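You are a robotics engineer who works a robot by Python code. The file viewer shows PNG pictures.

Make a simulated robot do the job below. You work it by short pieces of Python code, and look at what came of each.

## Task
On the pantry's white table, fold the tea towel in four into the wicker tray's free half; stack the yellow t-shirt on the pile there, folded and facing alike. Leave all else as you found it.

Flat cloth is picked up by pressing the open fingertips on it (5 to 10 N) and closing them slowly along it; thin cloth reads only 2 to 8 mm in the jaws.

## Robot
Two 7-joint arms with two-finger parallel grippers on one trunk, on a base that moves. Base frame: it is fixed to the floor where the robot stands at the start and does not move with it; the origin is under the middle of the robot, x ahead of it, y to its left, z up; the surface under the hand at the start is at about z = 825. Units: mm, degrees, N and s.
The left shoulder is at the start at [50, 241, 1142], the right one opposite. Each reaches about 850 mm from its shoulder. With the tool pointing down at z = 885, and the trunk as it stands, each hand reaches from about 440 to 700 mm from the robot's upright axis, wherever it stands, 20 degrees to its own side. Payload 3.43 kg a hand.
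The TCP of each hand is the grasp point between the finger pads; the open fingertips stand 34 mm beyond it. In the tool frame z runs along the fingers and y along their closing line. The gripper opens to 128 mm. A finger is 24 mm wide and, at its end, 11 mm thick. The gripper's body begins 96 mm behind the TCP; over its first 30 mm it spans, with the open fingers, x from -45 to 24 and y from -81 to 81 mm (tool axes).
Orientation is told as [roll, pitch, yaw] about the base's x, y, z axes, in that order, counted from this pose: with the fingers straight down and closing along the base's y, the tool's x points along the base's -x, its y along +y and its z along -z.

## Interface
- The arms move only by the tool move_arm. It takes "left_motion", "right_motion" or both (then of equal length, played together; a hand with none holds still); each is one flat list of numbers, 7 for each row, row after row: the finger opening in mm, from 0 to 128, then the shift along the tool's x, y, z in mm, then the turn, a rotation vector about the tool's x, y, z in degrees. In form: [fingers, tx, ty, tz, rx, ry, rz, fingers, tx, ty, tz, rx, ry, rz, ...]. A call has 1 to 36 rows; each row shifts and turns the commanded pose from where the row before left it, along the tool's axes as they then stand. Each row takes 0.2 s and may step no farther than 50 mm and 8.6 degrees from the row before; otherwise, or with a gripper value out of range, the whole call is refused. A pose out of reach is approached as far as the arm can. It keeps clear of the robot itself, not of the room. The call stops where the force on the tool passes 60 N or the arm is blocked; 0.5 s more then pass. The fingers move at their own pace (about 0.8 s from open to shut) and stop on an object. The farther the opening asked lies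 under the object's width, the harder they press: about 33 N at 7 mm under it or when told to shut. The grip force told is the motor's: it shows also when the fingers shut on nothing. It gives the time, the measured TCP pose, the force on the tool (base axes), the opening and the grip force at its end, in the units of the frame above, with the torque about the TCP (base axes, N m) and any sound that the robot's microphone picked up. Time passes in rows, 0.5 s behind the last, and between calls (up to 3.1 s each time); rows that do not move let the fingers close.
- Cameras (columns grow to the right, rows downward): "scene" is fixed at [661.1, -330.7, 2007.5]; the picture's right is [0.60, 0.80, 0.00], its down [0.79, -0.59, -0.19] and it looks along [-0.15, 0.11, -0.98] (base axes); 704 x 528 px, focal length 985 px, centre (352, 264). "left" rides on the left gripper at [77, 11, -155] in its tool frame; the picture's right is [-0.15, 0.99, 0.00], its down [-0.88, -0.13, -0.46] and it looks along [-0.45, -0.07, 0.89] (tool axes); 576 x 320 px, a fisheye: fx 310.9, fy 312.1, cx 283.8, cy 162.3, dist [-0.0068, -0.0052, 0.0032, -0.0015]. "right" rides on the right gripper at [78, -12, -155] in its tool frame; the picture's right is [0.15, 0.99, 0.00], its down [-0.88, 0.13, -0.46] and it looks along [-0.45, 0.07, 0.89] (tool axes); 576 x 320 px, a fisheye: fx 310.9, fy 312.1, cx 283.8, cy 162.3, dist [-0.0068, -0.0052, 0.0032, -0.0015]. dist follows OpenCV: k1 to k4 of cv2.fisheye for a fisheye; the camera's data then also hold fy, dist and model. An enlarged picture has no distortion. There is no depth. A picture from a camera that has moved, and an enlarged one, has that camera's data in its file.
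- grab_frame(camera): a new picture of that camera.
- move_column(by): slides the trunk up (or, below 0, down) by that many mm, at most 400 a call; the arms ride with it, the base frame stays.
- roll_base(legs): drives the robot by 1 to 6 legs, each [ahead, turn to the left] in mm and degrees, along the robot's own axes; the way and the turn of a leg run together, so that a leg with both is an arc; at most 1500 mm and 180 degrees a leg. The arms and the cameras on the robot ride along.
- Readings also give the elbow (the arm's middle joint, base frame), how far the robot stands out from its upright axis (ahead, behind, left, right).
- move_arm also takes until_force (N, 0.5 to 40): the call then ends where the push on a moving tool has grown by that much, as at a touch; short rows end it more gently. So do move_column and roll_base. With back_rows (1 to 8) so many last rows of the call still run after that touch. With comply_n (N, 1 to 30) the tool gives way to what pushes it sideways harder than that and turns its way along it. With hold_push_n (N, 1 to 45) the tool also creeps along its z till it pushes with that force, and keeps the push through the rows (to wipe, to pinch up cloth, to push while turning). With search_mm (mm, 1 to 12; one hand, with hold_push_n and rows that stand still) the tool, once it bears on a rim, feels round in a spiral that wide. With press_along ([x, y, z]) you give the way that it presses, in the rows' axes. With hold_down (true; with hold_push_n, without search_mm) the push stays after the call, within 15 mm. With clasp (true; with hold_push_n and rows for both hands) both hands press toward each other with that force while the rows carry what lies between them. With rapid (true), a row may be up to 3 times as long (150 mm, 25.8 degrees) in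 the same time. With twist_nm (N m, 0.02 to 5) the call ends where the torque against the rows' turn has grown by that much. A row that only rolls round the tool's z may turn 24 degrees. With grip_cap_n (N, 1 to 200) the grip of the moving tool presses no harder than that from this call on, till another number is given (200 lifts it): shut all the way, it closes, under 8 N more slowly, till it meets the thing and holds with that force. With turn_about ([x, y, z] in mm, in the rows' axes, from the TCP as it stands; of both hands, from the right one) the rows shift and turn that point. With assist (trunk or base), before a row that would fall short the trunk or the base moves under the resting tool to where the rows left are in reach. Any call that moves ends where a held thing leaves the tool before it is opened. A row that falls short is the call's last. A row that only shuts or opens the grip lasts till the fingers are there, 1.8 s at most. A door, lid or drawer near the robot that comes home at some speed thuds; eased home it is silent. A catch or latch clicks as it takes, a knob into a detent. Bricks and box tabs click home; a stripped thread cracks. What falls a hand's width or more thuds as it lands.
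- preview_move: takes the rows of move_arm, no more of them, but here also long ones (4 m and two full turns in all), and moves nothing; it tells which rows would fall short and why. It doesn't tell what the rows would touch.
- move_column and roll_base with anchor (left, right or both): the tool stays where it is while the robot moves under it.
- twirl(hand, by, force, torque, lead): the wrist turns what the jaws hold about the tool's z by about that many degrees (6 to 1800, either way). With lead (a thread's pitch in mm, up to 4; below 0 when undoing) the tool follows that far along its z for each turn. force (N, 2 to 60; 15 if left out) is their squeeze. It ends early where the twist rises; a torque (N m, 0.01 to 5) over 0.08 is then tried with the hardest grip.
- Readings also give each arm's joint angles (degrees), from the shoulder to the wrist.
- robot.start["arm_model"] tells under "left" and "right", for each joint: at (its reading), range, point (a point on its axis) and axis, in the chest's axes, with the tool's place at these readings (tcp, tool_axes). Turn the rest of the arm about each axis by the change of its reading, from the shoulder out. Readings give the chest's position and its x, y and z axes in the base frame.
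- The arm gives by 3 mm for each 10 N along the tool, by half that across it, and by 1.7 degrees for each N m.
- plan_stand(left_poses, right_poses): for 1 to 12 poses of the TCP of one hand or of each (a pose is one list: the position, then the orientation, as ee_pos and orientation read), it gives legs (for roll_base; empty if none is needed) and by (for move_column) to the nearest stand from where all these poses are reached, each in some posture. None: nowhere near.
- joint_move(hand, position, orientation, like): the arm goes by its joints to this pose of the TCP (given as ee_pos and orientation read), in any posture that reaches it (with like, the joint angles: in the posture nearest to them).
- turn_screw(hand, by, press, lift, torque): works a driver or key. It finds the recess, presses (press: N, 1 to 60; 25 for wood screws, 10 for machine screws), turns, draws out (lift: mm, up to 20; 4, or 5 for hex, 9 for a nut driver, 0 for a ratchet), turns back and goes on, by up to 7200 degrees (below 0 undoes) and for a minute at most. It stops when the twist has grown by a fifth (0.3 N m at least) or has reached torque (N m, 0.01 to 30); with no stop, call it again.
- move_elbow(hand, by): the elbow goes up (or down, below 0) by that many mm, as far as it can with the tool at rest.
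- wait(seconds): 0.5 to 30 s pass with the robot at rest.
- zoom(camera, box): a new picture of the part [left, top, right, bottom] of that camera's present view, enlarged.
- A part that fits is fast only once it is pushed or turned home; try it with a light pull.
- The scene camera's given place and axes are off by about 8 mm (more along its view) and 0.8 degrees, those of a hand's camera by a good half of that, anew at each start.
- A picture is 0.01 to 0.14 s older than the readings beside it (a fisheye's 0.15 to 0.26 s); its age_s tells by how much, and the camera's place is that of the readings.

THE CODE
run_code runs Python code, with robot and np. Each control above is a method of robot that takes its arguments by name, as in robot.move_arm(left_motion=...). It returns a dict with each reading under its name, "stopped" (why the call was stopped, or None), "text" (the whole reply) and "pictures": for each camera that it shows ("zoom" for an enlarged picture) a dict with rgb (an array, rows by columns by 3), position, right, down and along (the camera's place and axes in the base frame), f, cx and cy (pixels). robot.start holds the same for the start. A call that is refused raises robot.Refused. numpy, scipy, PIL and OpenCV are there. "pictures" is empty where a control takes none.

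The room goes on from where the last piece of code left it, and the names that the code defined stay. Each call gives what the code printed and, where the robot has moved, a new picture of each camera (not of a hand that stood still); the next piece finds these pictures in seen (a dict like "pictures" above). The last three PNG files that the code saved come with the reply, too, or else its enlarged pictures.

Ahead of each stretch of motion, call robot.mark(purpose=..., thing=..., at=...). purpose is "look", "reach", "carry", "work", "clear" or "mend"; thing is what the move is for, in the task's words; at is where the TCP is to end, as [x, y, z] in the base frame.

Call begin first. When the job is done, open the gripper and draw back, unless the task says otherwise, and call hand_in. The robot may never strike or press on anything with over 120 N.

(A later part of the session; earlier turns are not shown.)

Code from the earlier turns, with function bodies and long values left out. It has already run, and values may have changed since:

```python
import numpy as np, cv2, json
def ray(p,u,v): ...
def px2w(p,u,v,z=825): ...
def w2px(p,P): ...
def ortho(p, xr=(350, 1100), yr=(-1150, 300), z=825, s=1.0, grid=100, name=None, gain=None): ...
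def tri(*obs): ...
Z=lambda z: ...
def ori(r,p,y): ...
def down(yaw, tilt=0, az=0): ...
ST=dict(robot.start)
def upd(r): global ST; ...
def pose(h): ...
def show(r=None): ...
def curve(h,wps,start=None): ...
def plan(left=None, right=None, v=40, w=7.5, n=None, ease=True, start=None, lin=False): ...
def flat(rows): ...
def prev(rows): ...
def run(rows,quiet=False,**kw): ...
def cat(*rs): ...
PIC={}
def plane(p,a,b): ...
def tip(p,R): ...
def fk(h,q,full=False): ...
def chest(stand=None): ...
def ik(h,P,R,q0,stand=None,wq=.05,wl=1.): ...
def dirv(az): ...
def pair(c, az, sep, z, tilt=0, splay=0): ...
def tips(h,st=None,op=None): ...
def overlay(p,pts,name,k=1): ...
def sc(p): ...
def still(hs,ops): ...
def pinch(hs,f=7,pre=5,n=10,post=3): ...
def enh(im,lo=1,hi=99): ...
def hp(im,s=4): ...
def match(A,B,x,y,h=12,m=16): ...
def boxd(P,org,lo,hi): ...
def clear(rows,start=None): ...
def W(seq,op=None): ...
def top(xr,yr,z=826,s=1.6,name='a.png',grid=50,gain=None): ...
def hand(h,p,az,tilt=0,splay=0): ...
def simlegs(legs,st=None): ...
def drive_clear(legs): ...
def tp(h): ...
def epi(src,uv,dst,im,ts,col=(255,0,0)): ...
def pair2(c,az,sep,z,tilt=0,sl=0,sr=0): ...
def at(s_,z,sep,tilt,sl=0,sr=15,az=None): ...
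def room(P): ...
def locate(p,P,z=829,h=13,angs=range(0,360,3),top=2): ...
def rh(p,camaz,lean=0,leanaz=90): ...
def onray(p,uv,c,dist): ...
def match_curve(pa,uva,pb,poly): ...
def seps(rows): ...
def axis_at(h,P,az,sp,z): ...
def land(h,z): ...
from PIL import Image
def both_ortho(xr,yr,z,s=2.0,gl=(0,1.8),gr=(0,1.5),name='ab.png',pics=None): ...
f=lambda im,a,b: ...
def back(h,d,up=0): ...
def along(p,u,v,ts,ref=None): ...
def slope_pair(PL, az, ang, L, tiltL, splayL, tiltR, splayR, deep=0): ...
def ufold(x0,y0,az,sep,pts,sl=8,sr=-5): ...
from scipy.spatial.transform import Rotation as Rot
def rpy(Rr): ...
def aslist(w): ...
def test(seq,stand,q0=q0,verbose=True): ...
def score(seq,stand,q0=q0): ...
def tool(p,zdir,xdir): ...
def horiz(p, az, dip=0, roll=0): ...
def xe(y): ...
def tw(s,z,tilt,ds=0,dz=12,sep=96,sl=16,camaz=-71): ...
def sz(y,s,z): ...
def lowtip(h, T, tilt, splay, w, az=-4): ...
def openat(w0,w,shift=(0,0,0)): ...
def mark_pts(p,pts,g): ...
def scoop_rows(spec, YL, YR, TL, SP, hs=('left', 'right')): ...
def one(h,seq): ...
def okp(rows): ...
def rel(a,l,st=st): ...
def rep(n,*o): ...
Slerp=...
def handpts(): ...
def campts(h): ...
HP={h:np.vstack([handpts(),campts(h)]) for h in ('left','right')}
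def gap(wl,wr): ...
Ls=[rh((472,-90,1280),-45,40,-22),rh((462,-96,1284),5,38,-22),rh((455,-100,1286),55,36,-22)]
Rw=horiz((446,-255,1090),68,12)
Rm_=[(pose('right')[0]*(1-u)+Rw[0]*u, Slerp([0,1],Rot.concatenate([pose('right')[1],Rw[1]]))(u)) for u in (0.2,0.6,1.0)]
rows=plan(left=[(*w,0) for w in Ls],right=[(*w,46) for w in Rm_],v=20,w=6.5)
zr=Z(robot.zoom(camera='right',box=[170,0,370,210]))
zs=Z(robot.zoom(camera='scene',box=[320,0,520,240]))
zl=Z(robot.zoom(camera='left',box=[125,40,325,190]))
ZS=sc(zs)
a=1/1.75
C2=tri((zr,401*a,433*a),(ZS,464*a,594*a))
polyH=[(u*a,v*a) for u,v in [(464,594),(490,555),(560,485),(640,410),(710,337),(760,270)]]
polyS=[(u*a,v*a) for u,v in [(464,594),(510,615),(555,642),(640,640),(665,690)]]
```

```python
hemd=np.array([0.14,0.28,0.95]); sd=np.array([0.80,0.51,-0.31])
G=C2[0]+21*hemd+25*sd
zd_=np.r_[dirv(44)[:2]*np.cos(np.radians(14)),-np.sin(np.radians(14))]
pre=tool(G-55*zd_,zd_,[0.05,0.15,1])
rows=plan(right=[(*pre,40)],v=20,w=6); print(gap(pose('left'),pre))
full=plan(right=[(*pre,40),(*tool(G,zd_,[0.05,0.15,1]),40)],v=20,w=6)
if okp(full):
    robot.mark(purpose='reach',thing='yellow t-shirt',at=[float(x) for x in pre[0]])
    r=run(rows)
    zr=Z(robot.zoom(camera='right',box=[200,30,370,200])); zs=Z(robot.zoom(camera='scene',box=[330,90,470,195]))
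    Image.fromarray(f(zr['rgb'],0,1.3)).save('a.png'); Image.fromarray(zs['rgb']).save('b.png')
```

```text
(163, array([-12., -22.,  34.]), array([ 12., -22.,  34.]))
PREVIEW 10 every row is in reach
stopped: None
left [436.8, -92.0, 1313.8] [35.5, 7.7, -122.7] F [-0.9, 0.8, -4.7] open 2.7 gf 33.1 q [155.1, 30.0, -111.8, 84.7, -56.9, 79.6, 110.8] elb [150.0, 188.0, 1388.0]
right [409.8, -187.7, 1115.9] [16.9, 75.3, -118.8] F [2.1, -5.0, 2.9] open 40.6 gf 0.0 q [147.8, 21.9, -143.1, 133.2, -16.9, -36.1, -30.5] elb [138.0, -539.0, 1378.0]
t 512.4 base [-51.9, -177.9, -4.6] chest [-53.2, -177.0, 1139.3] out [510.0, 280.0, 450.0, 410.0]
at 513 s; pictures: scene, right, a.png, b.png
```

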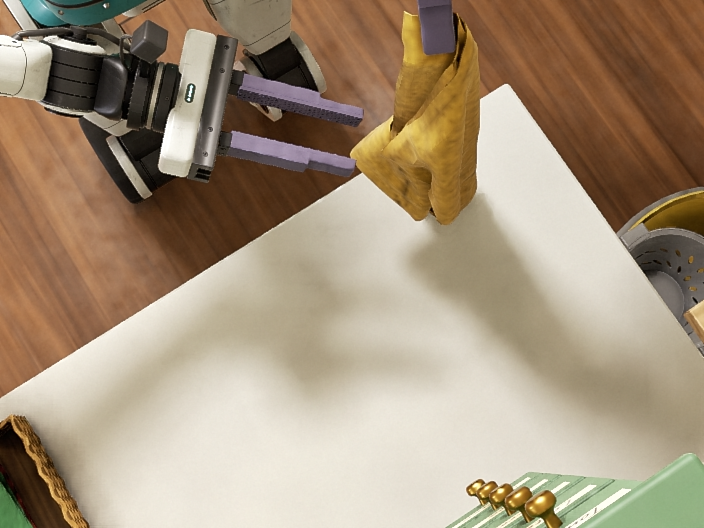

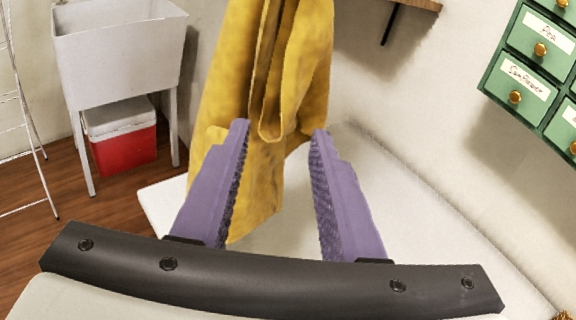

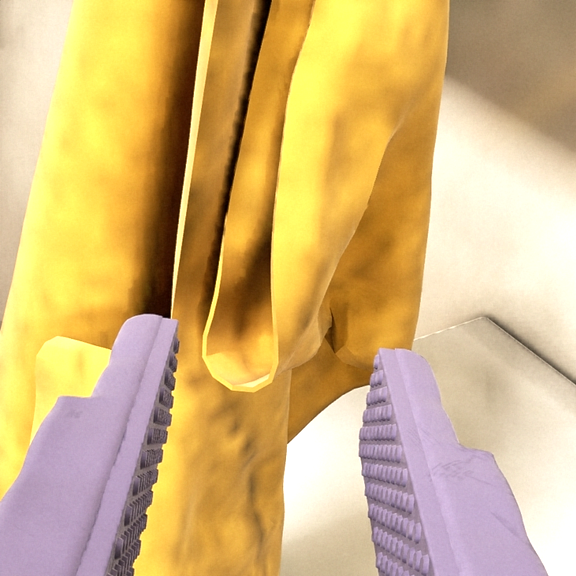

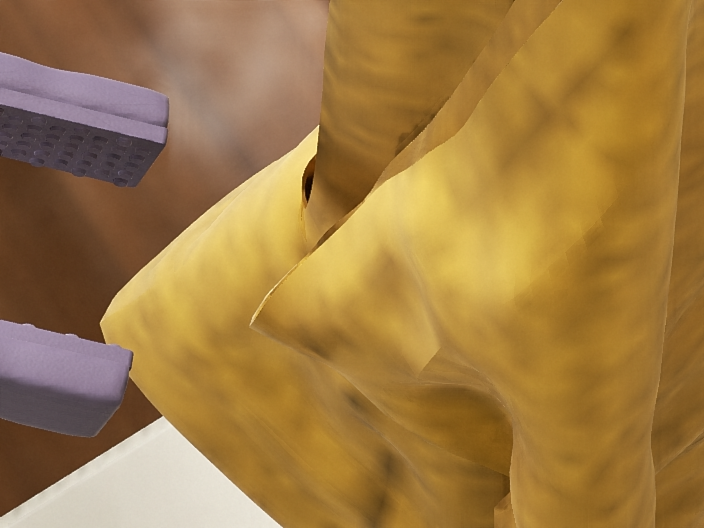

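```python
PR,RR=pose('right'); TR=tp('right'); ZS=sc(zs)
c=tri((zr,243,391),(ZS,250,324)); print(c,RR.inv().apply(c[0]-TR).round(1))
for uv in [(273,330),(272,250),(285,120)]:
    m=match_curve(zr,uv,ZS,[(250,324),(268,295),(310,250),(385,180),(460,130),(520,50)]); print('hem R',m[0],RR.inv().apply(m[0]-TR).round(1))
for uv in [(172,315),(180,230),(195,110)]:
    m=match_curve(zr,uv,ZS,[(330,0),(322,100),(316,170),(305,215),(310,250)]); print('other',m[0],m[1],RR.inv().apply(m[0]-TR).round(1))
m=match_curve(zr,(300,365),ZS,[(250,324),(320,360),(390,400)]); print('seam',m[0],RR.inv().apply(m[0]-TR).round(1))
```

```text
(array([ 448.6, -145.5, 1081.5]), [2.7, 2.7]) [-19.1  -5.1  29.9]
hem R [ 451.6 -144.4 1100.4] [-0.3 -2.4 28.1]
hem R [ 453.4 -136.7 1117.5] [18.2 -5.3 30.4]
hem R [ 457.8 -127.9 1144.5] [46.8 -6.4 32.8]
other [ 437.7 -123.8 1095.7] 0.0 [ -1.9 -27.1  33.3]
other [ 436.8 -122.9 1118.8] 0.0 [ 20.5 -26.6  27.7]
other [ 435.7 -122.5 1147.1] 0.1 [ 47.8 -25.6  20.3]
seam [ 474.6 -136.7 1076.9] [-18.5   6.6  55.1]
at 513 s; pictures: none, as the robot has not moved
```

```python
for yy in (-20.3,20.3):
    print(w2px(zr,TR+RR.apply([12,yy,0])).round(), w2px(zr,TR+RR.apply([-12,yy,0])).round())
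for P in [(-12,-13,30),(0,-13,30),(12,-13,30),(-12,2,30),(12,2,30)]: print(P,w2px(zr,TR+RR.apply(P)).round())
```

```text
[194. 309.] [183. 414.]
[388. 336.] [367. 438.]
(-12, -13, 30) [224. 366.]
(0, -13, 30) [230. 320.]
(12, -13, 30) [236. 272.]
(-12, 2, 30) [284. 375.]
(12, 2, 30) [299. 281.]
at 513 s; pictures: none, as the robot has not moved
```

```python
g1=(PR+RR.apply([1,1,30]),RR); g2=(PR+RR.apply([2,5,56]),RR)
rows=plan(right=[(*g1,34),(*g2,34)],v=12); rows['right'][:,0]=34
rows=cat(rows,still(['right'],[0,0,0]))
robot.mark(purpose='reach',thing='yellow t-shirt',at=[float(x) for x in g2[0]])
r=run(rows)
zr=Z(robot.zoom(camera='right',box=[200,30,370,200])); zs=Z(robot.zoom(camera='scene',box=[330,90,470,195]))
Image.fromarray(f(zr['rgb'],0,1.3)).save('a.png'); Image.fromarray(zs['rgb']).save('b.png')
```

```text
stopped: None
left [436.8, -91.9, 1313.9] [35.5, 7.7, -122.7] F [-0.6, 0.2, -3.3] open 2.7 gf 32.7 q [155.1, 30.0, -111.8, 84.6, -56.9, 79.7, 110.8] elb [150.0, 188.0, 1388.0]
right [452.9, -152.9, 1104.1] [16.6, 75.2, -118.9] F [0.2, -3.9, 3.8] open 2.3 gf 33.0 q [135.7, 19.9, -134.5, 122.2, -9.8, -33.2, -41.8] elb [187.0, -530.0, 1341.0]
t 516.9 base [-51.9, -177.9, -4.6] chest [-53.2, -176.9, 1139.0] out [540.0, 280.0, 450.0, 400.0]
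at 518 s; pictures: scene, right, a.png, b.png
```

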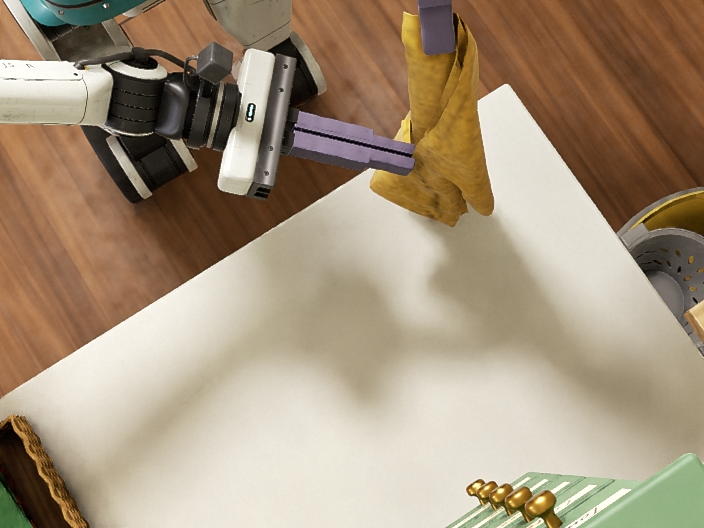

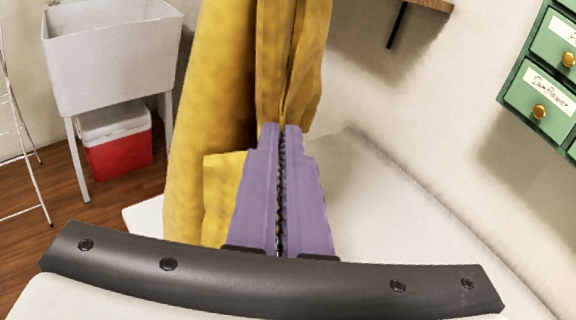

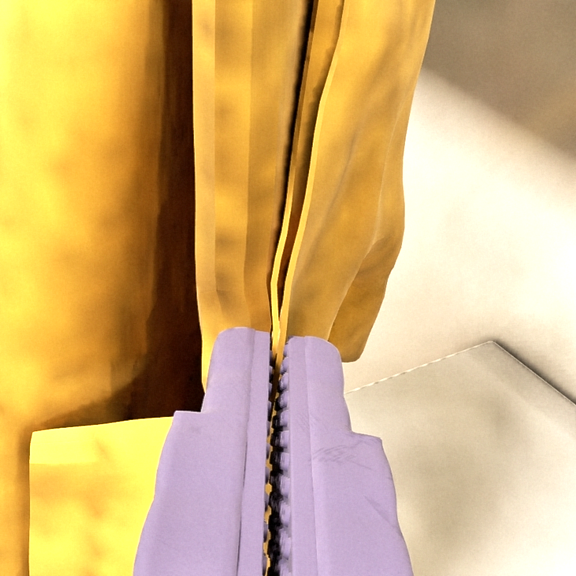

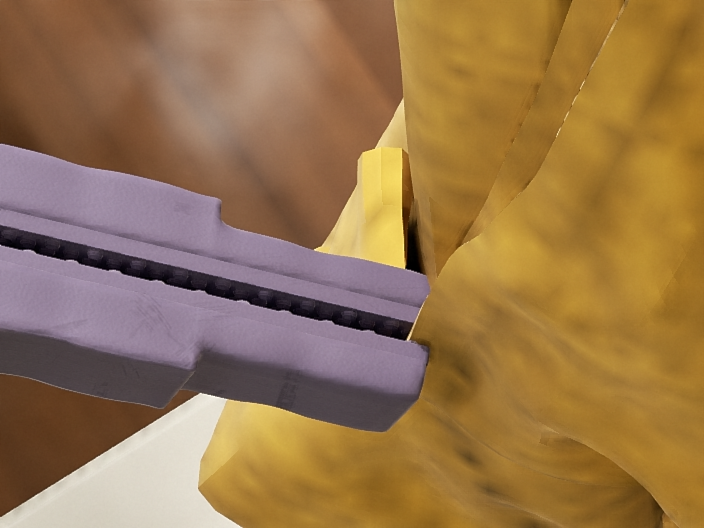

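```python
PR,RR=pose('right'); TR=tp('right'); ZS=sc(zs)
for uv in [(281,335),(289,290),(300,240),(310,170)]:
    m=match_curve(zr,uv,ZS,[(405,350),(412,335),(425,302),(443,260),(468,238),(520,188),(560,135)]); print(m[0],m[1],m[2],RR.inv().apply(m[0]-TR).round(1))
print(RR.inv().apply(tri((zr,287,337),(ZS,425,347))[0]-TR))
z3=Z(robot.zoom(camera='right',box=[255,105,310,160])); z4=Z(robot.zoom(camera='scene',box=[385,135,435,180]))
Image.fromarray(f(z3['rgb'],0,1.4)).save('a.png'); Image.fromarray(f(z4['rgb'],0,1.4)).save('b.png')
```

```text
[ 475.  -128.8 1105.9] 0.0 [414. 329.] [ 9.9 -1.3 -2.8]
[ 475.1 -127.8 1116.3] 0.0 [422. 310.] [20.1 -1.1 -4.6]
[ 475.4 -127.1 1127.2] 0.0 [430. 291.] [30.9 -0.6 -6.6]
[ 475.3 -125.3 1140.9] 0.0 [442. 262.] [44.5 -1.  -8.8]
[8.1660144  0.61166837 0.47610869]
at 518 s; pictures: a.png, b.png
```

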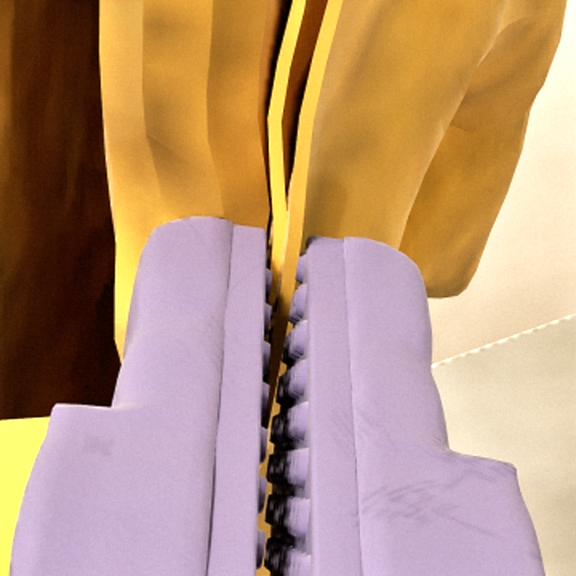

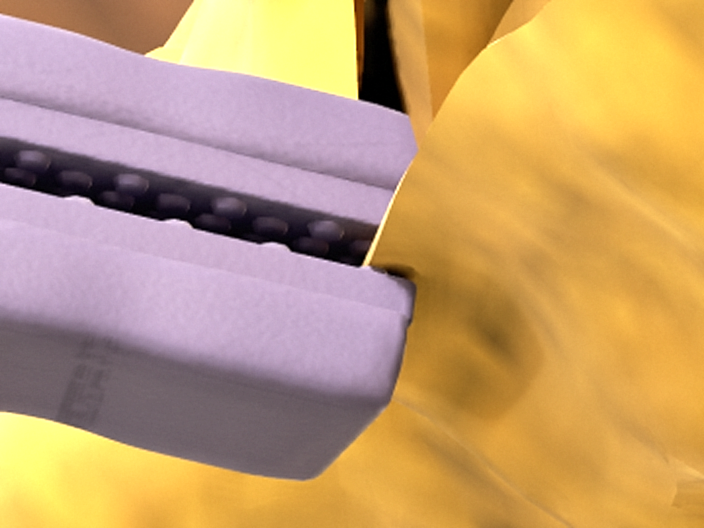

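```python
Ls=[rh((460,-92,1284),8,37,-22),rh((468,-80,1275),-45,39,-22),hand('left',(476,-70,1255),-4,38,12)]
Rs=[horiz((468,-165,1103),66,16),horiz((464,-222,1140),80,34),hand('right',(462,-270,1250),-4,30,22)]
rows=plan(left=[(*w,0) for w in Ls],right=[(*w,0) for w in Rs],v=18,w=6); print(seps(rows))
if okp(rows):
    robot.mark(purpose='work',thing='yellow t-shirt',at=[float(x) for x in Rs[-1][0]])
    r=run(rows)
```

```text
[203. 204. 204. 205. 205. 205. 206. 206. 207. 208. 209. 209. 209. 209.
 209. 208. 207. 207. 206. 204. 203. 202. 201. 202. 203. 206. 208.]
PREVIEW 27 every row is in reach
stopped: None
left [456.1, -61.4, 1280.8] [-38.4, 9.3, 79.0] F [-0.2, -0.3, -3.3] open 2.7 gf 33.3 q [141.0, 40.5, -96.1, 93.4, -73.1, 82.9, -37.2] elb [188.0, 233.0, 1331.0]
right [444.7, -281.8, 1277.1] [31.9, 18.9, -82.7] F [1.5, -0.8, -0.6] open 2.3 gf 33.4 q [146.1, 28.4, -109.3, 82.8, -51.6, 70.5, -43.4] elb [129.0, -565.0, 1369.0]
t 523.7 base [-51.9, -177.9, -4.6] chest [-53.1, -177.0, 1139.2] out [530.0, 280.0, 490.0, 440.0]
at 524 s; pictures: scene, right, left
```

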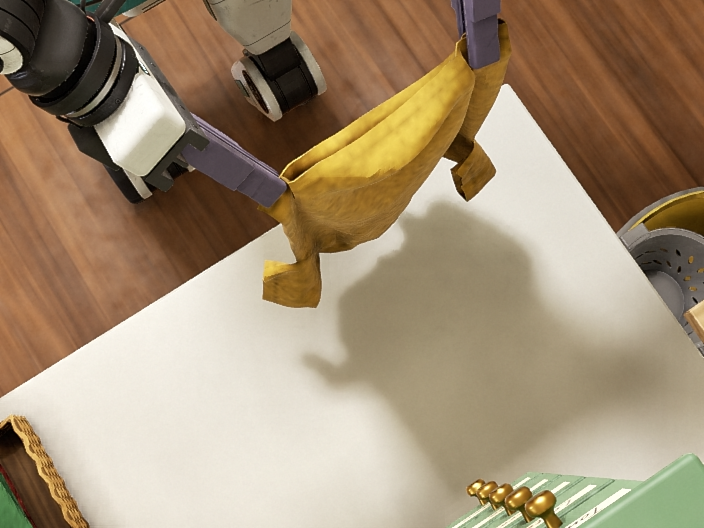

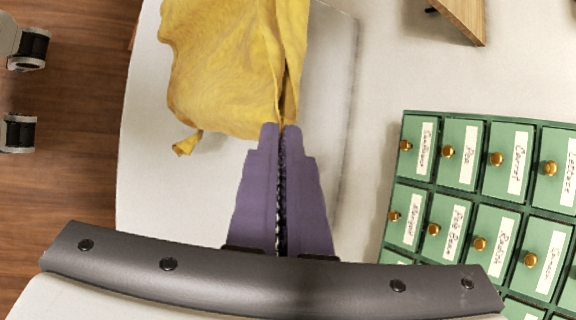

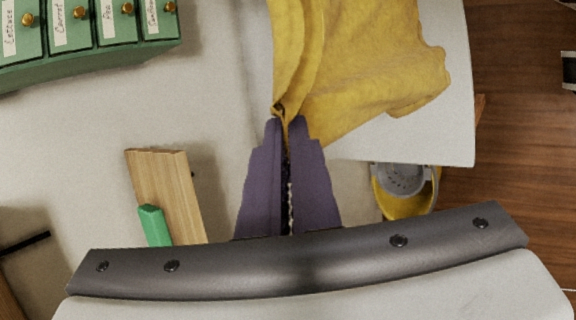

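```python
r=robot.grab_frame(camera="scene")
ps=r["pictures"]["scene"]
Image.fromarray(ps["rgb"]).save("s.png")
r=robot.grab_frame(camera="left"); pl=r["pictures"]["left"]
r=robot.grab_frame(camera="right"); pr=r["pictures"]["right"]
Image.fromarray(np.vstack([pl["rgb"],pr["rgb"]])).resize((1152,1280)).save("lr.png")
print(r["text"])
```

```text
taken
at 527 s; pictures: s.png, lr.png
```

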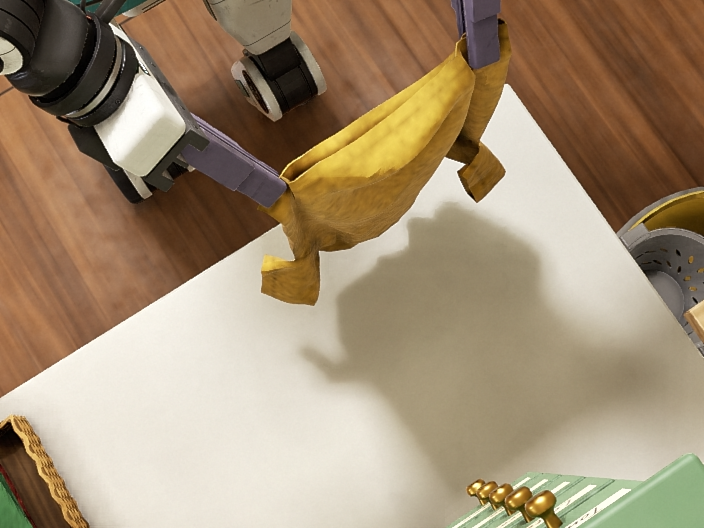

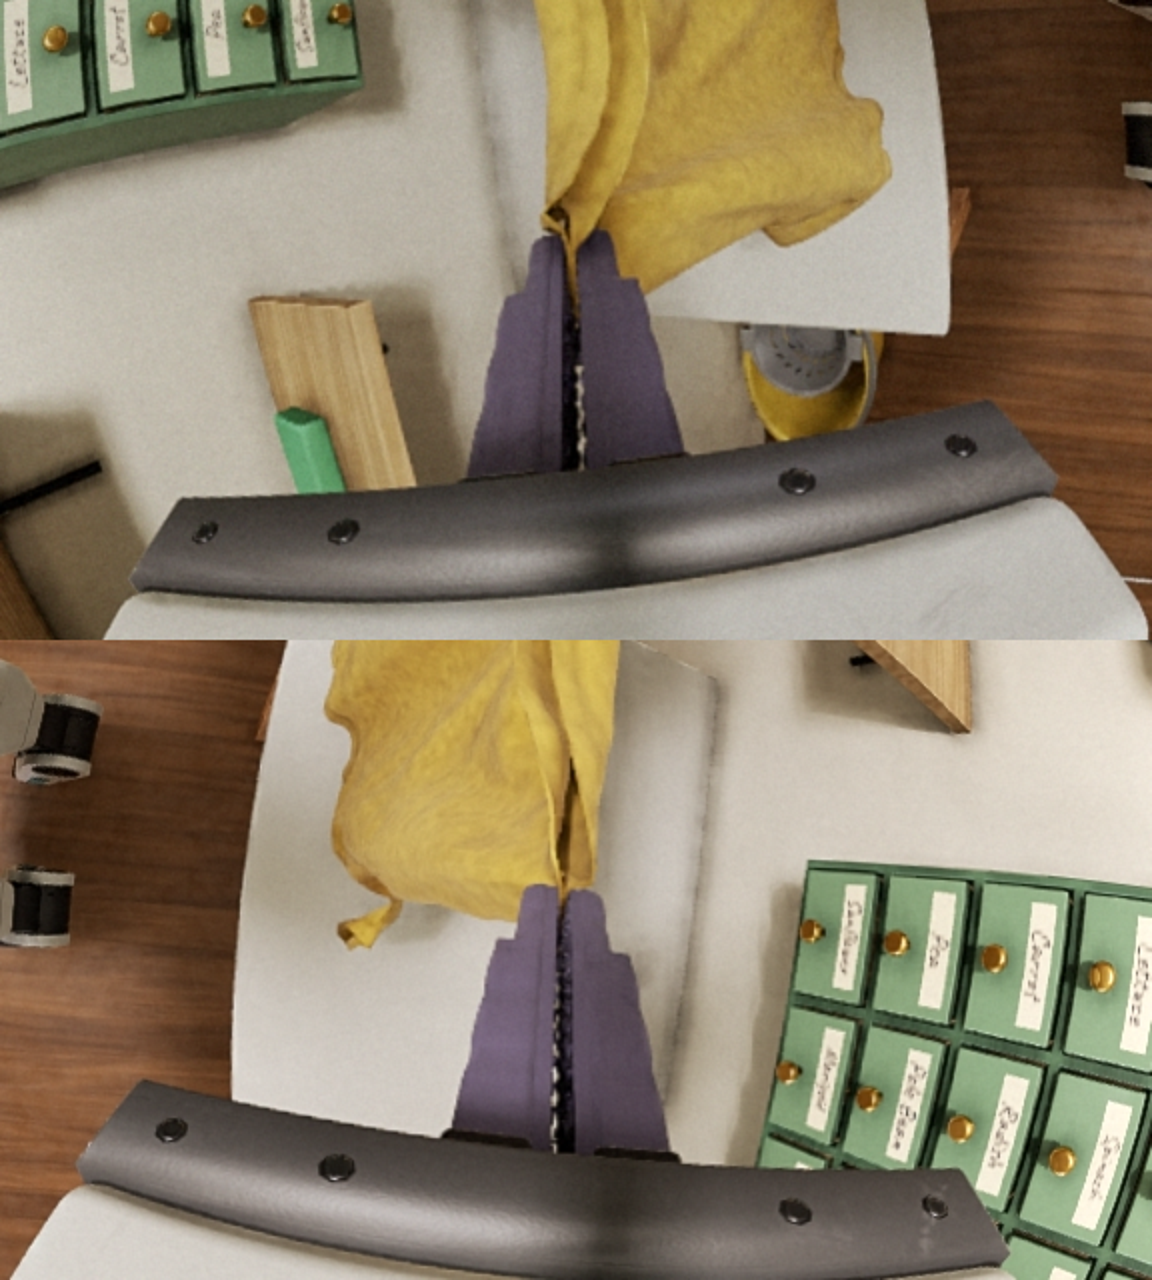

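```python
z1=Z(robot.zoom(camera="scene",box=[230,0,530,320]))
Image.fromarray(z1["rgb"]).save("z1.png")
z2=Z(robot.zoom(camera="left",box=[250,0,490,160]))
z3=Z(robot.zoom(camera="right",box=[130,0,370,170]))
Image.fromarray(z2["rgb"]).save("z2.png");Image.fromarray(z3["rgb"]).save("z3.png")
print(z1["rgb"].shape,z2["rgb"].shape); print(tp('left'),tp('right'))
print(PIC.keys() if hasattr(PIC,'keys') else type(PIC))
```

```text
(528, 704, 3) (576, 576, 3)
[ 476.00937985  -69.65661315 1254.50465948] [ 461.33323171 -270.24294013 1249.79121075]
dict_keys(['look1', 'scene1', 'r2', 'l2', 'shirt_r2', 'p1r', 'p1l', 'r3', 'r4', 'l4', 'r5', 'l5', 'l6', 'r6', 'zs', 'zr', 'zl', 'zlA', 'zlB', 'g1', 'c2a', 'c2s', 'zA', 'zB', 'hang2', 'm1L', 'm1R', 'm3L', 'q4s', 'trL', 'trR', 'towL', 'towR', 'heap', 'heap2', 'heapR', 'heap3'])
at 527 s; pictures: z1.png, z2.png, z3.png
```

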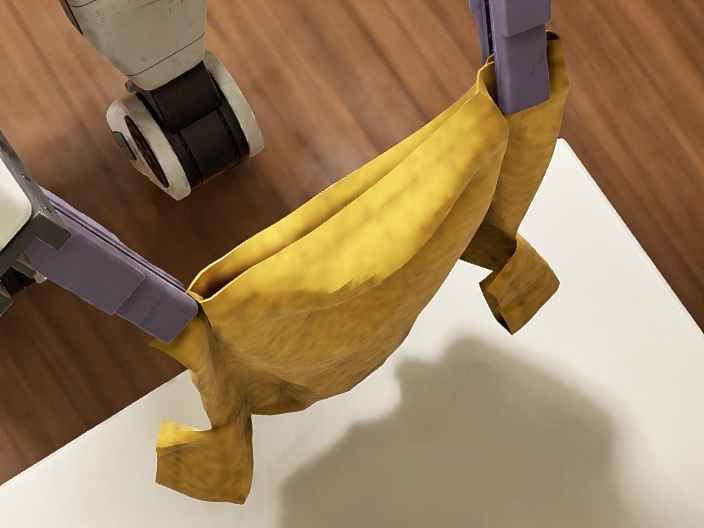

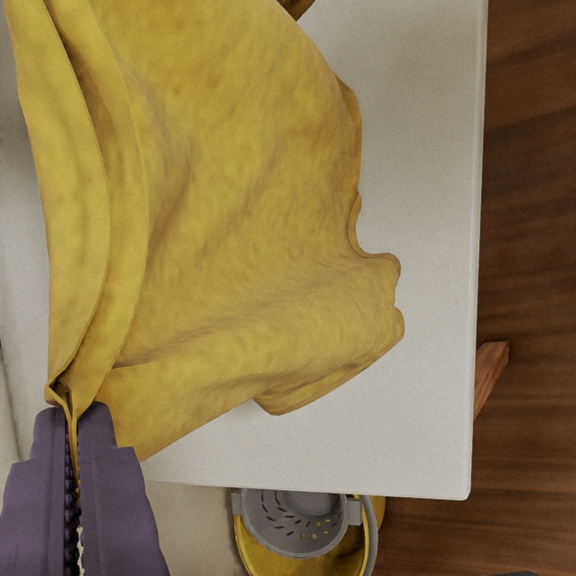

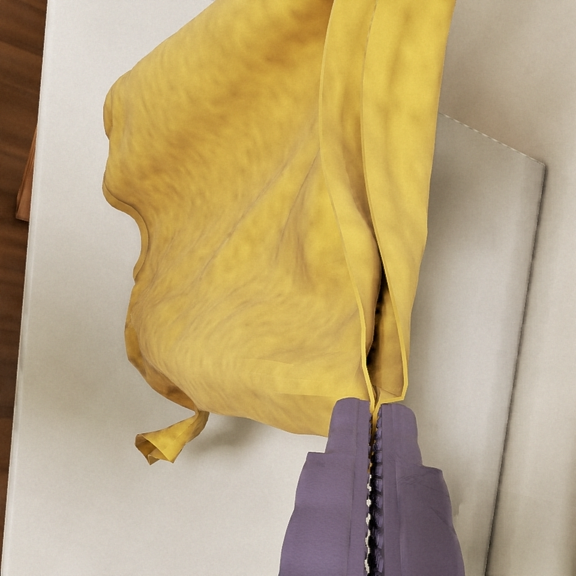

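```python
zs=sc(z1)
nearS=[(195,298),(190,290),(200,270),(260,225),(330,185),(400,140),(440,115),(475,85),(478,70),(490,60)]
farS=[(205,300),(240,275),(300,235),(360,200),(420,145),(475,90)]
for nm,pts,poly in (('near L',[(80,400),(115,360),(140,300),(150,240),(140,130),(110,50),(75,0)],nearS),('far L',[(50,385),(80,340),(105,230),(95,140),(60,40),(45,0)],farS)):
    print(nm)
    for uv in pts: print(uv,match_curve(z2,uv,zs,poly))
for nm,pts,poly in (('near R',[(368,395),(362,300),(340,230),(322,130),(325,50),(332,0)],nearS),('far R',[(405,395),(400,330),(378,240),(363,150),(368,60),(378,0)],farS)):
    print(nm)
    for uv in pts: print(uv,match_curve(z3,uv,zs,poly))
```

```text
near L
(80, 400) (array([ 458.8,  -85.4, 1265.9]), 0.0, array([476.,  81.]))
(115, 360) (array([ 456.2,  -95.2, 1247.1]), 0.1, array([453., 104.]))
(140, 300) (array([ 452.1, -113.4, 1232.2]), 0.1, array([417., 130.]))
(150, 240) (array([ 448.9, -132.2, 1225.1]), 0.0, array([383., 151.]))
(140, 130) (array([ 446.8, -165.7, 1224.5]), 0.2, array([328., 186.]))
(110, 50) (array([ 447.5, -187.1, 1234. ]), 0.1, array([294., 205.]))
(75, 0) (array([ 449.7, -198.7, 1245. ]), 0.1, array([278., 215.]))
far L
(50, 385) (array([ 464.2,  -92. , 1272.6]), 0.1, array([473.,  92.]))
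(80, 340) (array([ 462.5, -104. , 1255.7]), 0.0, array([448., 117.]))
(105, 230) (array([ 462. , -138.9, 1231.6]), 0.0, array([389., 174.]))
(95, 140) (array([ 462.4, -168.1, 1227.9]), 0.0, array([343., 210.]))
(60, 40) (array([ 462.5, -195.9, 1237.9]), 0.0, array([298., 236.]))
(45, 0) (array([ 463. , -206.1, 1241.4]), 0.1, array([282., 247.]))
near R
(368, 395) (array([ 458.1, -258.1, 1248.2]), 1.8, array([193., 295.]))
(362, 300) (array([ 450.9, -231.5, 1251.8]), 0.2, array([224., 252.]))
(340, 230) (array([ 447.5, -209.1, 1241.1]), 0.2, array([259., 226.]))
(322, 130) (array([ 446.4, -175.6, 1226.4]), 0.2, array([311., 196.]))
(325, 50) (array([ 447.4, -149.6, 1223.2]), 0.2, array([353., 170.]))
(332, 0) (array([ 448.4, -134.4, 1223.9]), 0.1, array([379., 154.]))
far R
(405, 395) (array([ 466.1, -256.7, 1257.7]), 2.4, array([205., 300.]))
(400, 330) (array([ 465.1, -238.7, 1252.9]), 0.1, array([230., 282.]))
(378, 240) (array([ 462.5, -209.3, 1239.9]), 0.1, array([276., 251.]))
(363, 150) (array([ 461.4, -178.1, 1228. ]), 0.0, array([325., 220.]))
(368, 60) (array([ 461.9, -148.7, 1226.3]), 0.0, array([373., 188.]))
(378, 0) (array([ 461.2, -132.6, 1231.4]), 0.1, array([398., 165.]))
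at 527 s; pictures: none, as the robot has not moved
```

```python
z4=Z(robot.zoom(camera="left",box=[350,20,450,120]))
z5=Z(robot.zoom(camera="right",box=[150,10,260,130]))
Image.fromarray(np.hstack([z4["rgb"],z5["rgb"]])).save("z2.png")
for k in ('shirt_r2','look1','scene1','heap','heap2'):
    v=PIC[k]; print(k,type(v), list(v.keys())[:8])
```

```text
shirt_r2 <class 'dict'> ['position', 'right', 'down', 'along', 'f', 'cx', 'cy', 'age_s']
look1 <class 'dict'> ['position', 'right', 'down', 'along', 'f', 'cx', 'cy', 'fy']
scene1 <class 'dict'> ['position', 'right', 'down', 'along', 'f', 'cx', 'cy', 'age_s']
heap <class 'dict'> ['position', 'right', 'down', 'along', 'f', 'cx', 'cy', 'age_s']
heap2 <class 'dict'> ['position', 'right', 'down', 'along', 'f', 'cx', 'cy', 'age_s']
at 527 s; pictures: z2.png
```

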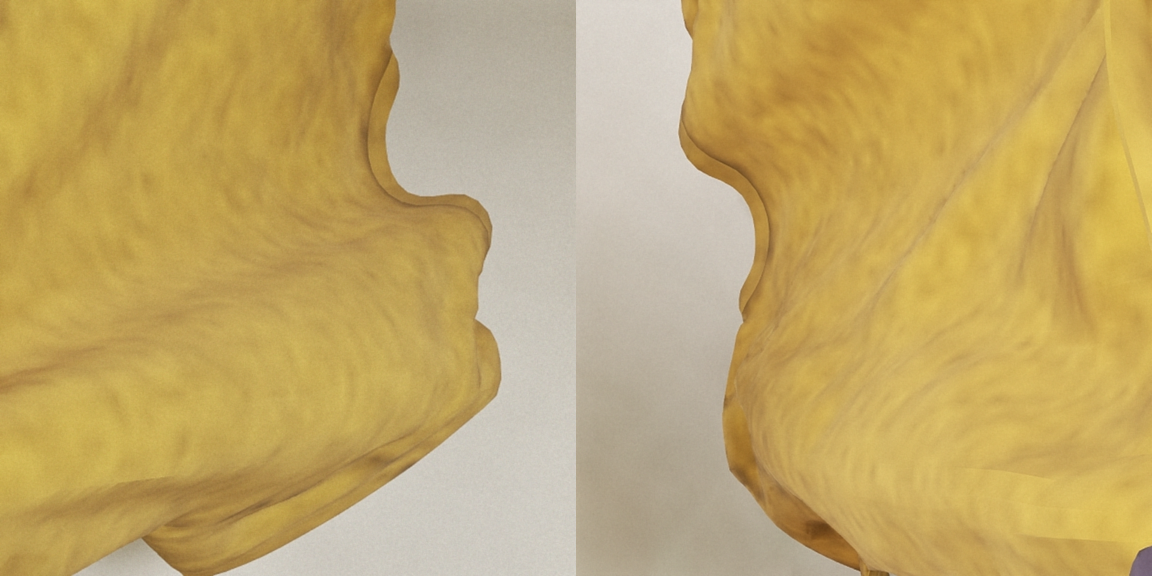

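```python
polyR=[(106,105),(106,135),(115,160),(135,177),(165,193),(178,225),(179,260),(170,290),(165,310),(168,325)]
for uv in [(397,62),(396,90),(386,130),(388,165),(402,190),(425,197),(455,195),(475,202),(490,225)]:
    print(uv,match_curve(z4,uv,z5,polyR))
print(w2px(z5,np.array([[450,-170,880.],[450,-120,880],[450,-220,880]])),w2px(z4,np.array([[450,-170,880.],[450,-120,880],[450,-220,880]])))
```

```text
(397, 62) (array([ 437.3, -159.8,  988.6]), 0.0, array([166., 196.]))
(396, 90) (array([ 444.2, -156.6,  961.7]), 0.0, array([171., 207.]))
(386, 130) (array([ 457.5, -152. ,  915.6]), 0.9, array([178., 225.]))
(388, 165) (array([ 464.8, -144.5,  883.1]), 1.5, array([178., 224.]))
(402, 190) (array([ 470.4, -137.8,  849.6]), 0.0, array([178., 225.]))
(425, 197) (array([ 457.2, -131.8,  877.4]), 0.0, array([160., 190.]))
(455, 195) (array([ 447.6, -129.9,  881.2]), 0.0, array([136., 178.]))
(475, 202) (array([ 442.2, -126.3,  880.3]), 0.0, array([121., 165.]))
(490, 225) (array([ 440.2, -118.4,  869.4]), 0.0, array([111., 150.]))
[[139.6376942  283.89473021]
 [142.70520181 153.80757163]
 [136.64484691 410.81568701]] [[ 438.91934408   67.72143399]
 [ 449.94462562  227.93730545]
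 [ 427.32531873 -100.75924091]]
at 527 s; pictures: none, as the robot has not moved
```

```python
z6=Z(robot.zoom(camera="right",box=[160,90,280,170]))
z7=Z(robot.zoom(camera="left",box=[310,60,440,150]))
z8=Z(robot.zoom(camera="scene",box=[245,200,365,320]))
z9=Z(robot.zoom(camera="scene",box=[420,100,540,220]))
Image.fromarray(np.hstack([z6["rgb"],z7["rgb"]])).save("z2.png")
Image.fromarray(np.hstack([z8["rgb"],z9["rgb"]])).save("z3.png")
for nm,pts in (('R',[(160,423),(157,482),(246,503),(252,420)]),('L',[(480,285),(512,332),(559,285),(517,237),(462,260)])):
    for uv in pts:
        print(nm,uv,[ (px2w(zs,*uv,z).round(), w2px(z6 if nm=='R' else z7,px2w(zs,*uv,z)).round()) for z in (900,960,1020)])
```

```text
R (160, 423) [(array([ 425., -290.,  900.]), array([-49., 307.])), (array([ 438., -293.,  960.]), array([ 25., 330.])), (array([ 451., -295., 1020.]), array([116., 357.]))]
R (157, 482) [(array([ 457., -316.,  900.]), array([ 48., 384.])), (array([ 469., -317.,  960.]), array([122., 408.])), (array([ 480., -319., 1020.]), array([213., 438.]))]
R (246, 503) [(array([ 506., -276.,  900.]), array([186., 280.])), (array([ 515., -279.,  960.]), array([263., 299.])), (array([ 523., -283., 1020.]), array([355., 323.]))]
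R (252, 420) [(array([ 462., -238.,  900.]), array([ 66., 165.])), (array([ 473., -243.,  960.]), array([143., 181.])), (array([ 484., -249., 1020.]), array([235., 202.]))]
L (480, 285) [(array([480., -51., 900.]), array([466., 274.])), (array([490., -67., 960.]), array([387., 257.])), (array([ 500.,  -82., 1020.]), array([290., 236.]))]
L (512, 332) [(array([521., -54., 900.]), array([363., 281.])), (array([529., -70., 960.]), array([284., 264.])), (array([ 536.,  -85., 1020.]), array([189., 245.]))]
L (559, 285) [(array([514.,  -6., 900.]), array([391., 391.])), (array([522., -24., 960.]), array([314., 379.])), (array([ 530.,  -43., 1020.]), array([222., 364.]))]
L (517, 237) [(array([468.,  -8., 900.]), array([508., 378.])), (array([479., -26., 960.]), array([430., 364.])), (array([ 490.,  -44., 1020.]), array([336., 347.]))]
L (462, 260) [(array([458., -50., 900.]), array([528., 269.])), (array([469., -66., 960.]), array([448., 251.])), (array([ 481.,  -81., 1020.]), array([351., 229.]))]
at 527 s; pictures: z2.png, z3.png
```

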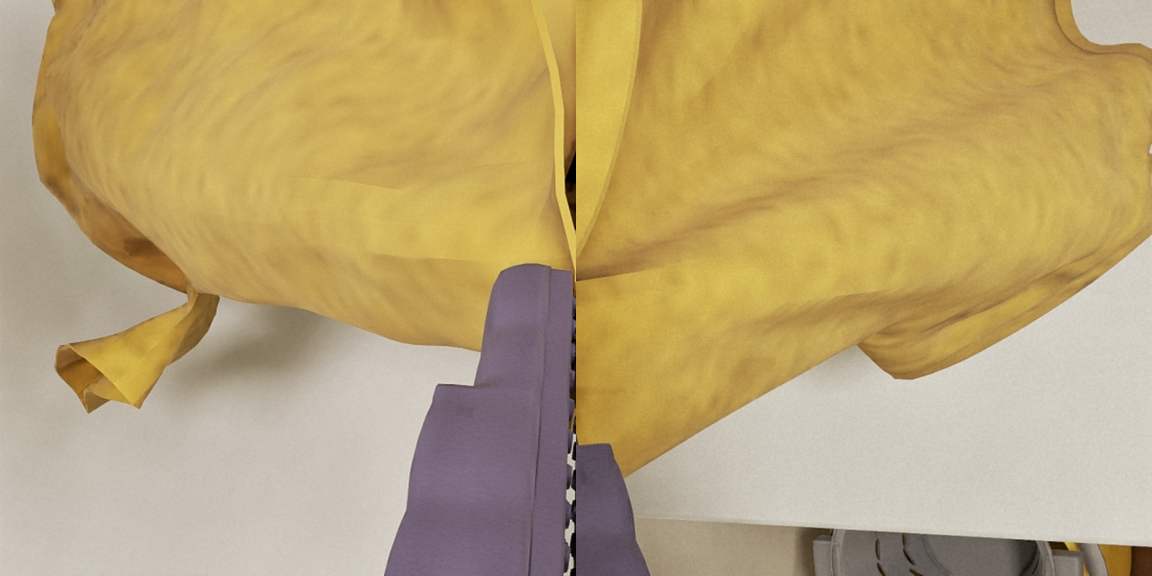

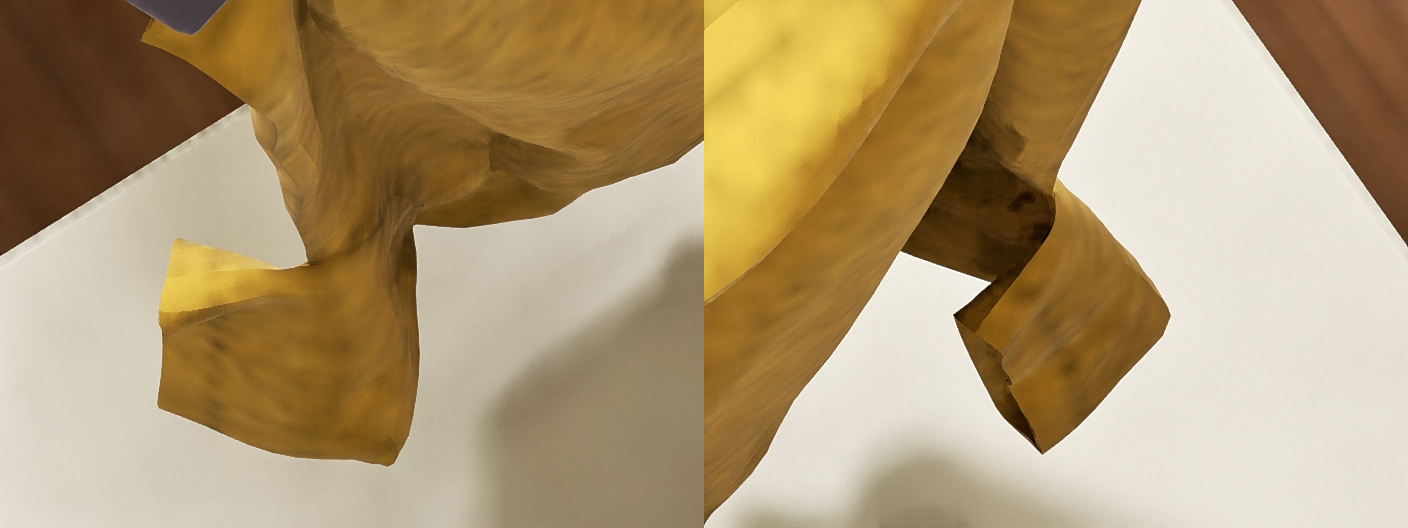

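```python
def HP2(yc,s,z,tilt,sep=216,dl=13,yaw=0,sl=12,sr=20,lay=0.):
    # left grip is dl deeper along the cloth; lay = 0 hanging .. 1 lying
    c=sz(yc,s,z); n=dirv(86+yaw); d=dirv(-4+yaw)
    a=np.radians(90*lay); along_=d*np.sin(a)+np.array([0,0,1])*np.cos(a)
    L=c+n*sep/2-along_*dl; Rr=c-n*sep/2
    return dict(left=hand('left',L,-4+yaw,tilt,sl),right=hand('right',Rr,-4+yaw,tilt,sr))
seq=[HP2(-130,-45,1225,24),HP2(-130,-50,1150,22),HP2(-150,60,1105,30,lay=.3),HP2(-170,190,1010,38,lay=.6),HP2(-170,290,900,38,lay=.85),HP2(-170,345,842,36,lay=1)]
rows=plan(**W(seq,0))
print(len(rows['left']))
for a in (10,20,30): pass
prev({h:x[:36] for h,x in rows.items()}); clear(rows)
print(ST['stands out'])
```

```text
20
PREVIEW 20 every row is in reach
Traceback (most recent call last):
  File "code225", line 12, in <module>
    prev({h:x[:36] for h,x in rows.items()}); clear(rows)
                                              ~~~~~^^^^^^
  File "code24", line 21, in clear
    P=p+R.apply(HP[:,:3]); m.append((room(P)-HP[:,3]).min()); zl.append((P[3:,2]-HP[3:,3]).min())
                ~~^^^^^^
KeyError: (slice(None, None, None), slice(None, 3, None))
at 527 s; pictures: scene
```

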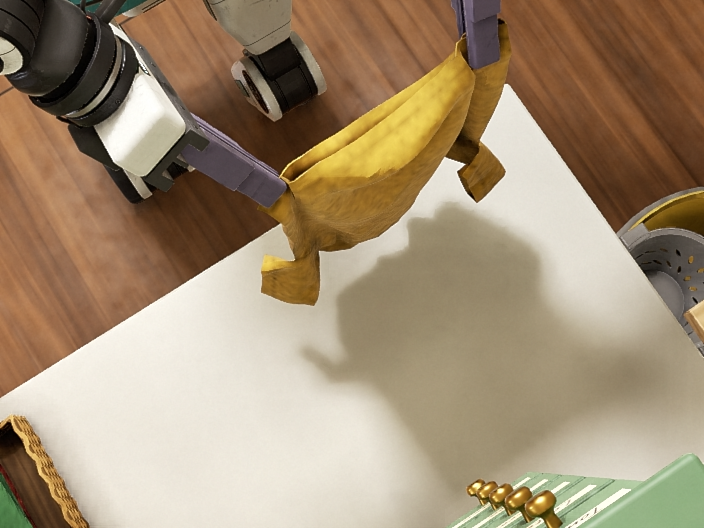

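```python
print({h:(v.shape,v.min(0),v.max(0)) for h,v in HP.items()})
```

```text
{'left': ((105, 3), array([ -48.,  -81., -285.]), array([95., 81., 34.])), 'right': ((105, 3), array([ -48.,  -81., -285.]), array([96., 81., 34.]))}
at 527 s; pictures: none, as the robot has not moved
```

```python
def clear(rows,start=None):
    out={}
    for h,rr in rows.items():
        p,R=(start or {}).get(h) or pose(h); m=[]; zl=[]
        for x in rr:
            p=p+R.apply(x[1:4]); R=R*Rot.from_rotvec(np.radians(x[4:7]))
            P=p+R.apply(HP[h]); m.append(room(P).min()-15); zl.append(P[HP[h][:,2]<-80][:,2].min())
        out[h]=(round(min(m)),int(np.argmin(m)),'body low',round(min(zl)))
    print('CLEAR',out); return out
def drive_clear(legs):
    x0,y0,h0=ST['robot x, y, heading']; pts=[]; rad=[]
    for h in ('left','right'):
        p,R=pose(h); pts+=list(p+R.apply(HP[h])); rad+=[15]*len(HP[h]); pts.append(ST[h+'_elbow']); rad.append(65)
    rel=Rot.from_euler('z',-h0,degrees=True).apply(np.array(pts)-[x0,y0,0]); m=1e9
    for x,y,h in simlegs(legs):
        m=min(m,(room(Rot.from_euler('z',h,degrees=True).apply(rel)+[x,y,0])-rad).min())
    print('drive ends',np.round([x,y,h],1),'clear',round(m)); return m
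clear(rows)
seq=[HP2(-140,-30,1240,26,sep=213),HP2(-125,-65,1165,22,sep=215)]
rows=plan(**W(seq,0),v=28)
if okp(rows):
    robot.mark(purpose="carry",thing="yellow t-shirt",at=[float(v) for v in seq[-1]['left'][0]])
    r=run(rows)
```

```text
CLEAR {'left': (119, 17, 'body low', 890), 'right': (82, 18, 'body low', 881)}
PREVIEW 9 every row is in reach
stopped: None
left [328.0, -4.9, 1182.4] [-22.4, 11.1, 81.5] F [0.9, -0.6, -2.1] open 2.7 gf 33.0 q [142.1, 59.3, -94.5, 118.8, -60.4, 90.8, -27.7] elb [144.0, 307.0, 1277.0]
right [312.4, -237.9, 1194.3] [23.0, 18.6, -86.5] F [0.0, -0.6, 1.7] open 2.3 gf 33.0 q [150.3, 33.4, -104.6, 111.8, -51.3, 66.9, -18.7] elb [103.0, -586.0, 1371.0]
t 529.1 base [-51.9, -177.9, -4.6] chest [-53.0, -176.9, 1139.2] out [400.0, 280.0, 560.0, 460.0]
at 530 s; pictures: scene, right, left
```

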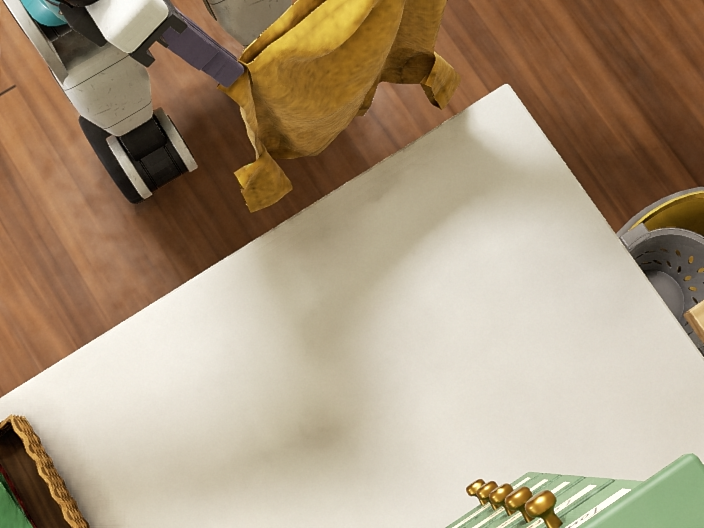

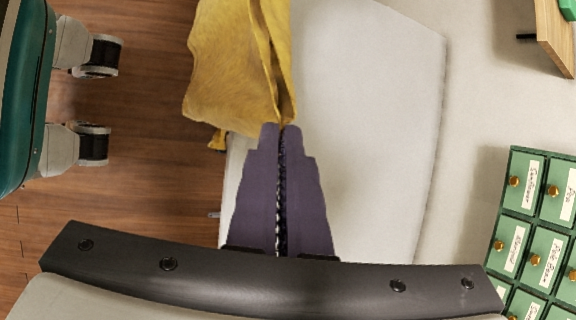

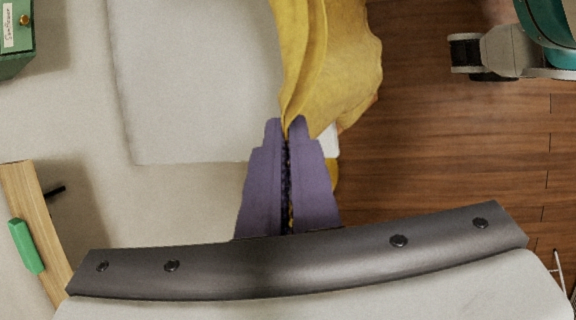

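```python
z1=Z(robot.zoom(camera="scene",box=[200,0,490,218]))
Image.fromarray(z1["rgb"]).save("z1.png")
z2=Z(robot.zoom(camera="left",box=[250,0,410,160]))
z3=Z(robot.zoom(camera="right",box=[160,0,320,160]))
Image.fromarray(np.hstack([z2["rgb"],z3["rgb"]])).save("z2.png")
```

```text
at 533 s; pictures: z1.png, z2.png
```

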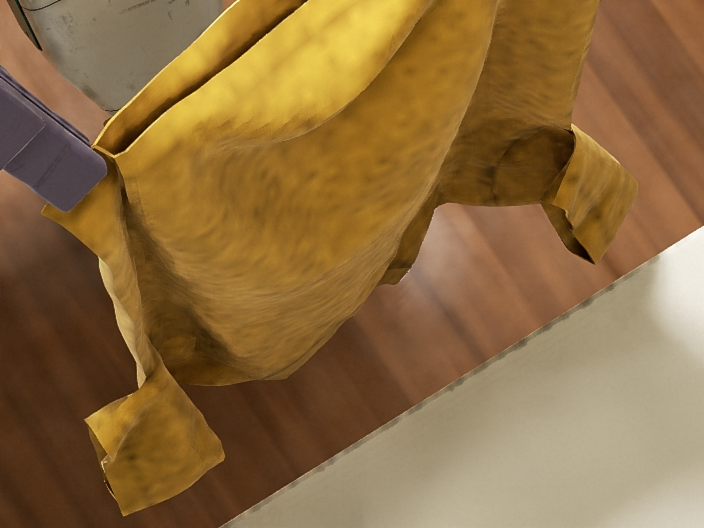

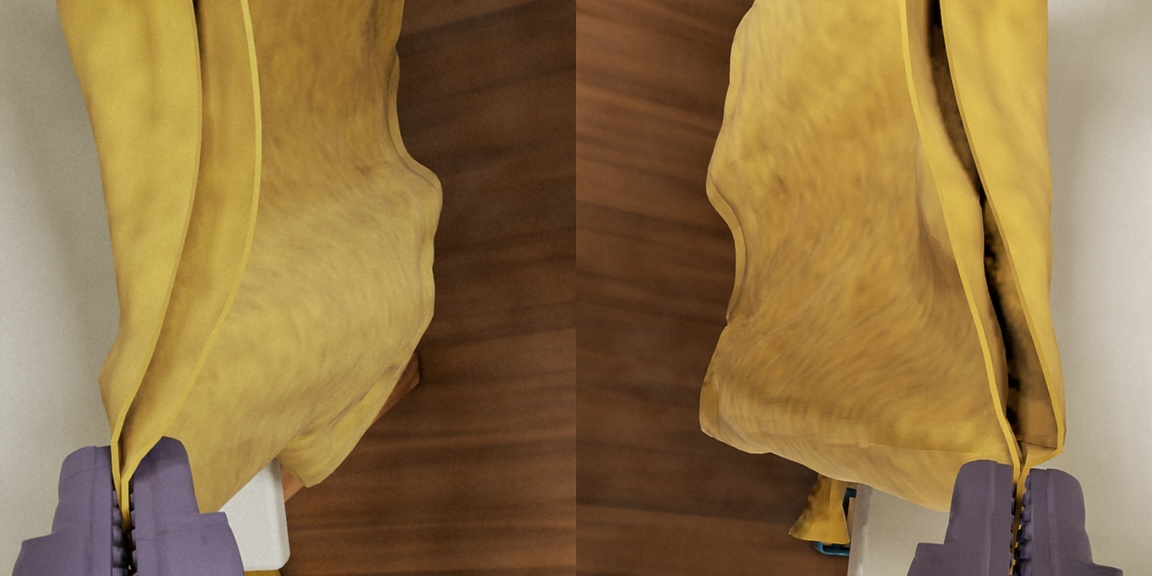

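```python
zs=sc(z1)
for nm,uv in (('Lshoulder',(638,185)),('Ltopend',(595,262)),('Lunder',(542,205)),('Larmpit',(572,127)),('Rsh',(224,458)),('Rtopend',(124,515)),('Runder',(85,420)),('Rarmpit',(140,388))):
    print(nm,[(px2w(zs,*uv,z).round(),w2px(z2 if nm[0]=='L' else z3,px2w(zs,*uv,z)).round()) for z in (820,860,900)])
print(tp('left'),tp('right'))
```

```text
Lshoulder [(array([371.,  54., 820.]), array([334., 496.])), (array([381.,  41., 860.]), array([295., 490.])), (array([391.,  27., 900.]), array([251., 483.]))]
Ltopend [(array([391.,  10., 820.]), array([285., 422.])), (array([400.,  -2., 860.]), array([245., 414.])), (array([410., -14., 900.]), array([199., 404.]))]
Lunder [(array([350.,   7., 820.]), array([360., 404.])), (array([360.,  -5., 860.]), array([321., 395.])), (array([371., -16., 900.]), array([276., 384.]))]
Larmpit [(array([325.,  46., 820.]), array([419., 470.])), (array([336.,  33., 860.]), array([382., 463.])), (array([348.,  20., 900.]), array([338., 454.]))]
Rsh [(array([ 360., -208.,  820.]), array([250., 416.])), (array([ 370., -212.,  860.]), array([287., 427.])), (array([ 381., -217.,  900.]), array([328., 439.]))]
Rtopend [(array([ 354., -266.,  820.]), array([234., 521.])), (array([ 364., -269.,  860.]), array([270., 535.])), (array([ 375., -271.,  900.]), array([311., 550.]))]
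Runder [(array([ 301., -253.,  820.]), array([135., 493.])), (array([ 313., -256.,  860.]), array([170., 507.])), (array([ 325., -259.,  900.]), array([210., 522.]))]
Rarmpit [(array([ 304., -220.,  820.]), array([143., 432.])), (array([ 316., -224.,  860.]), array([178., 443.])), (array([ 328., -228.,  900.]), array([219., 457.]))]
[ 339.91955847  -12.8004468  1151.55349183] [ 325.05066103 -227.12507608 1164.63753567]
at 533 s; pictures: none, as the robot has not moved
```

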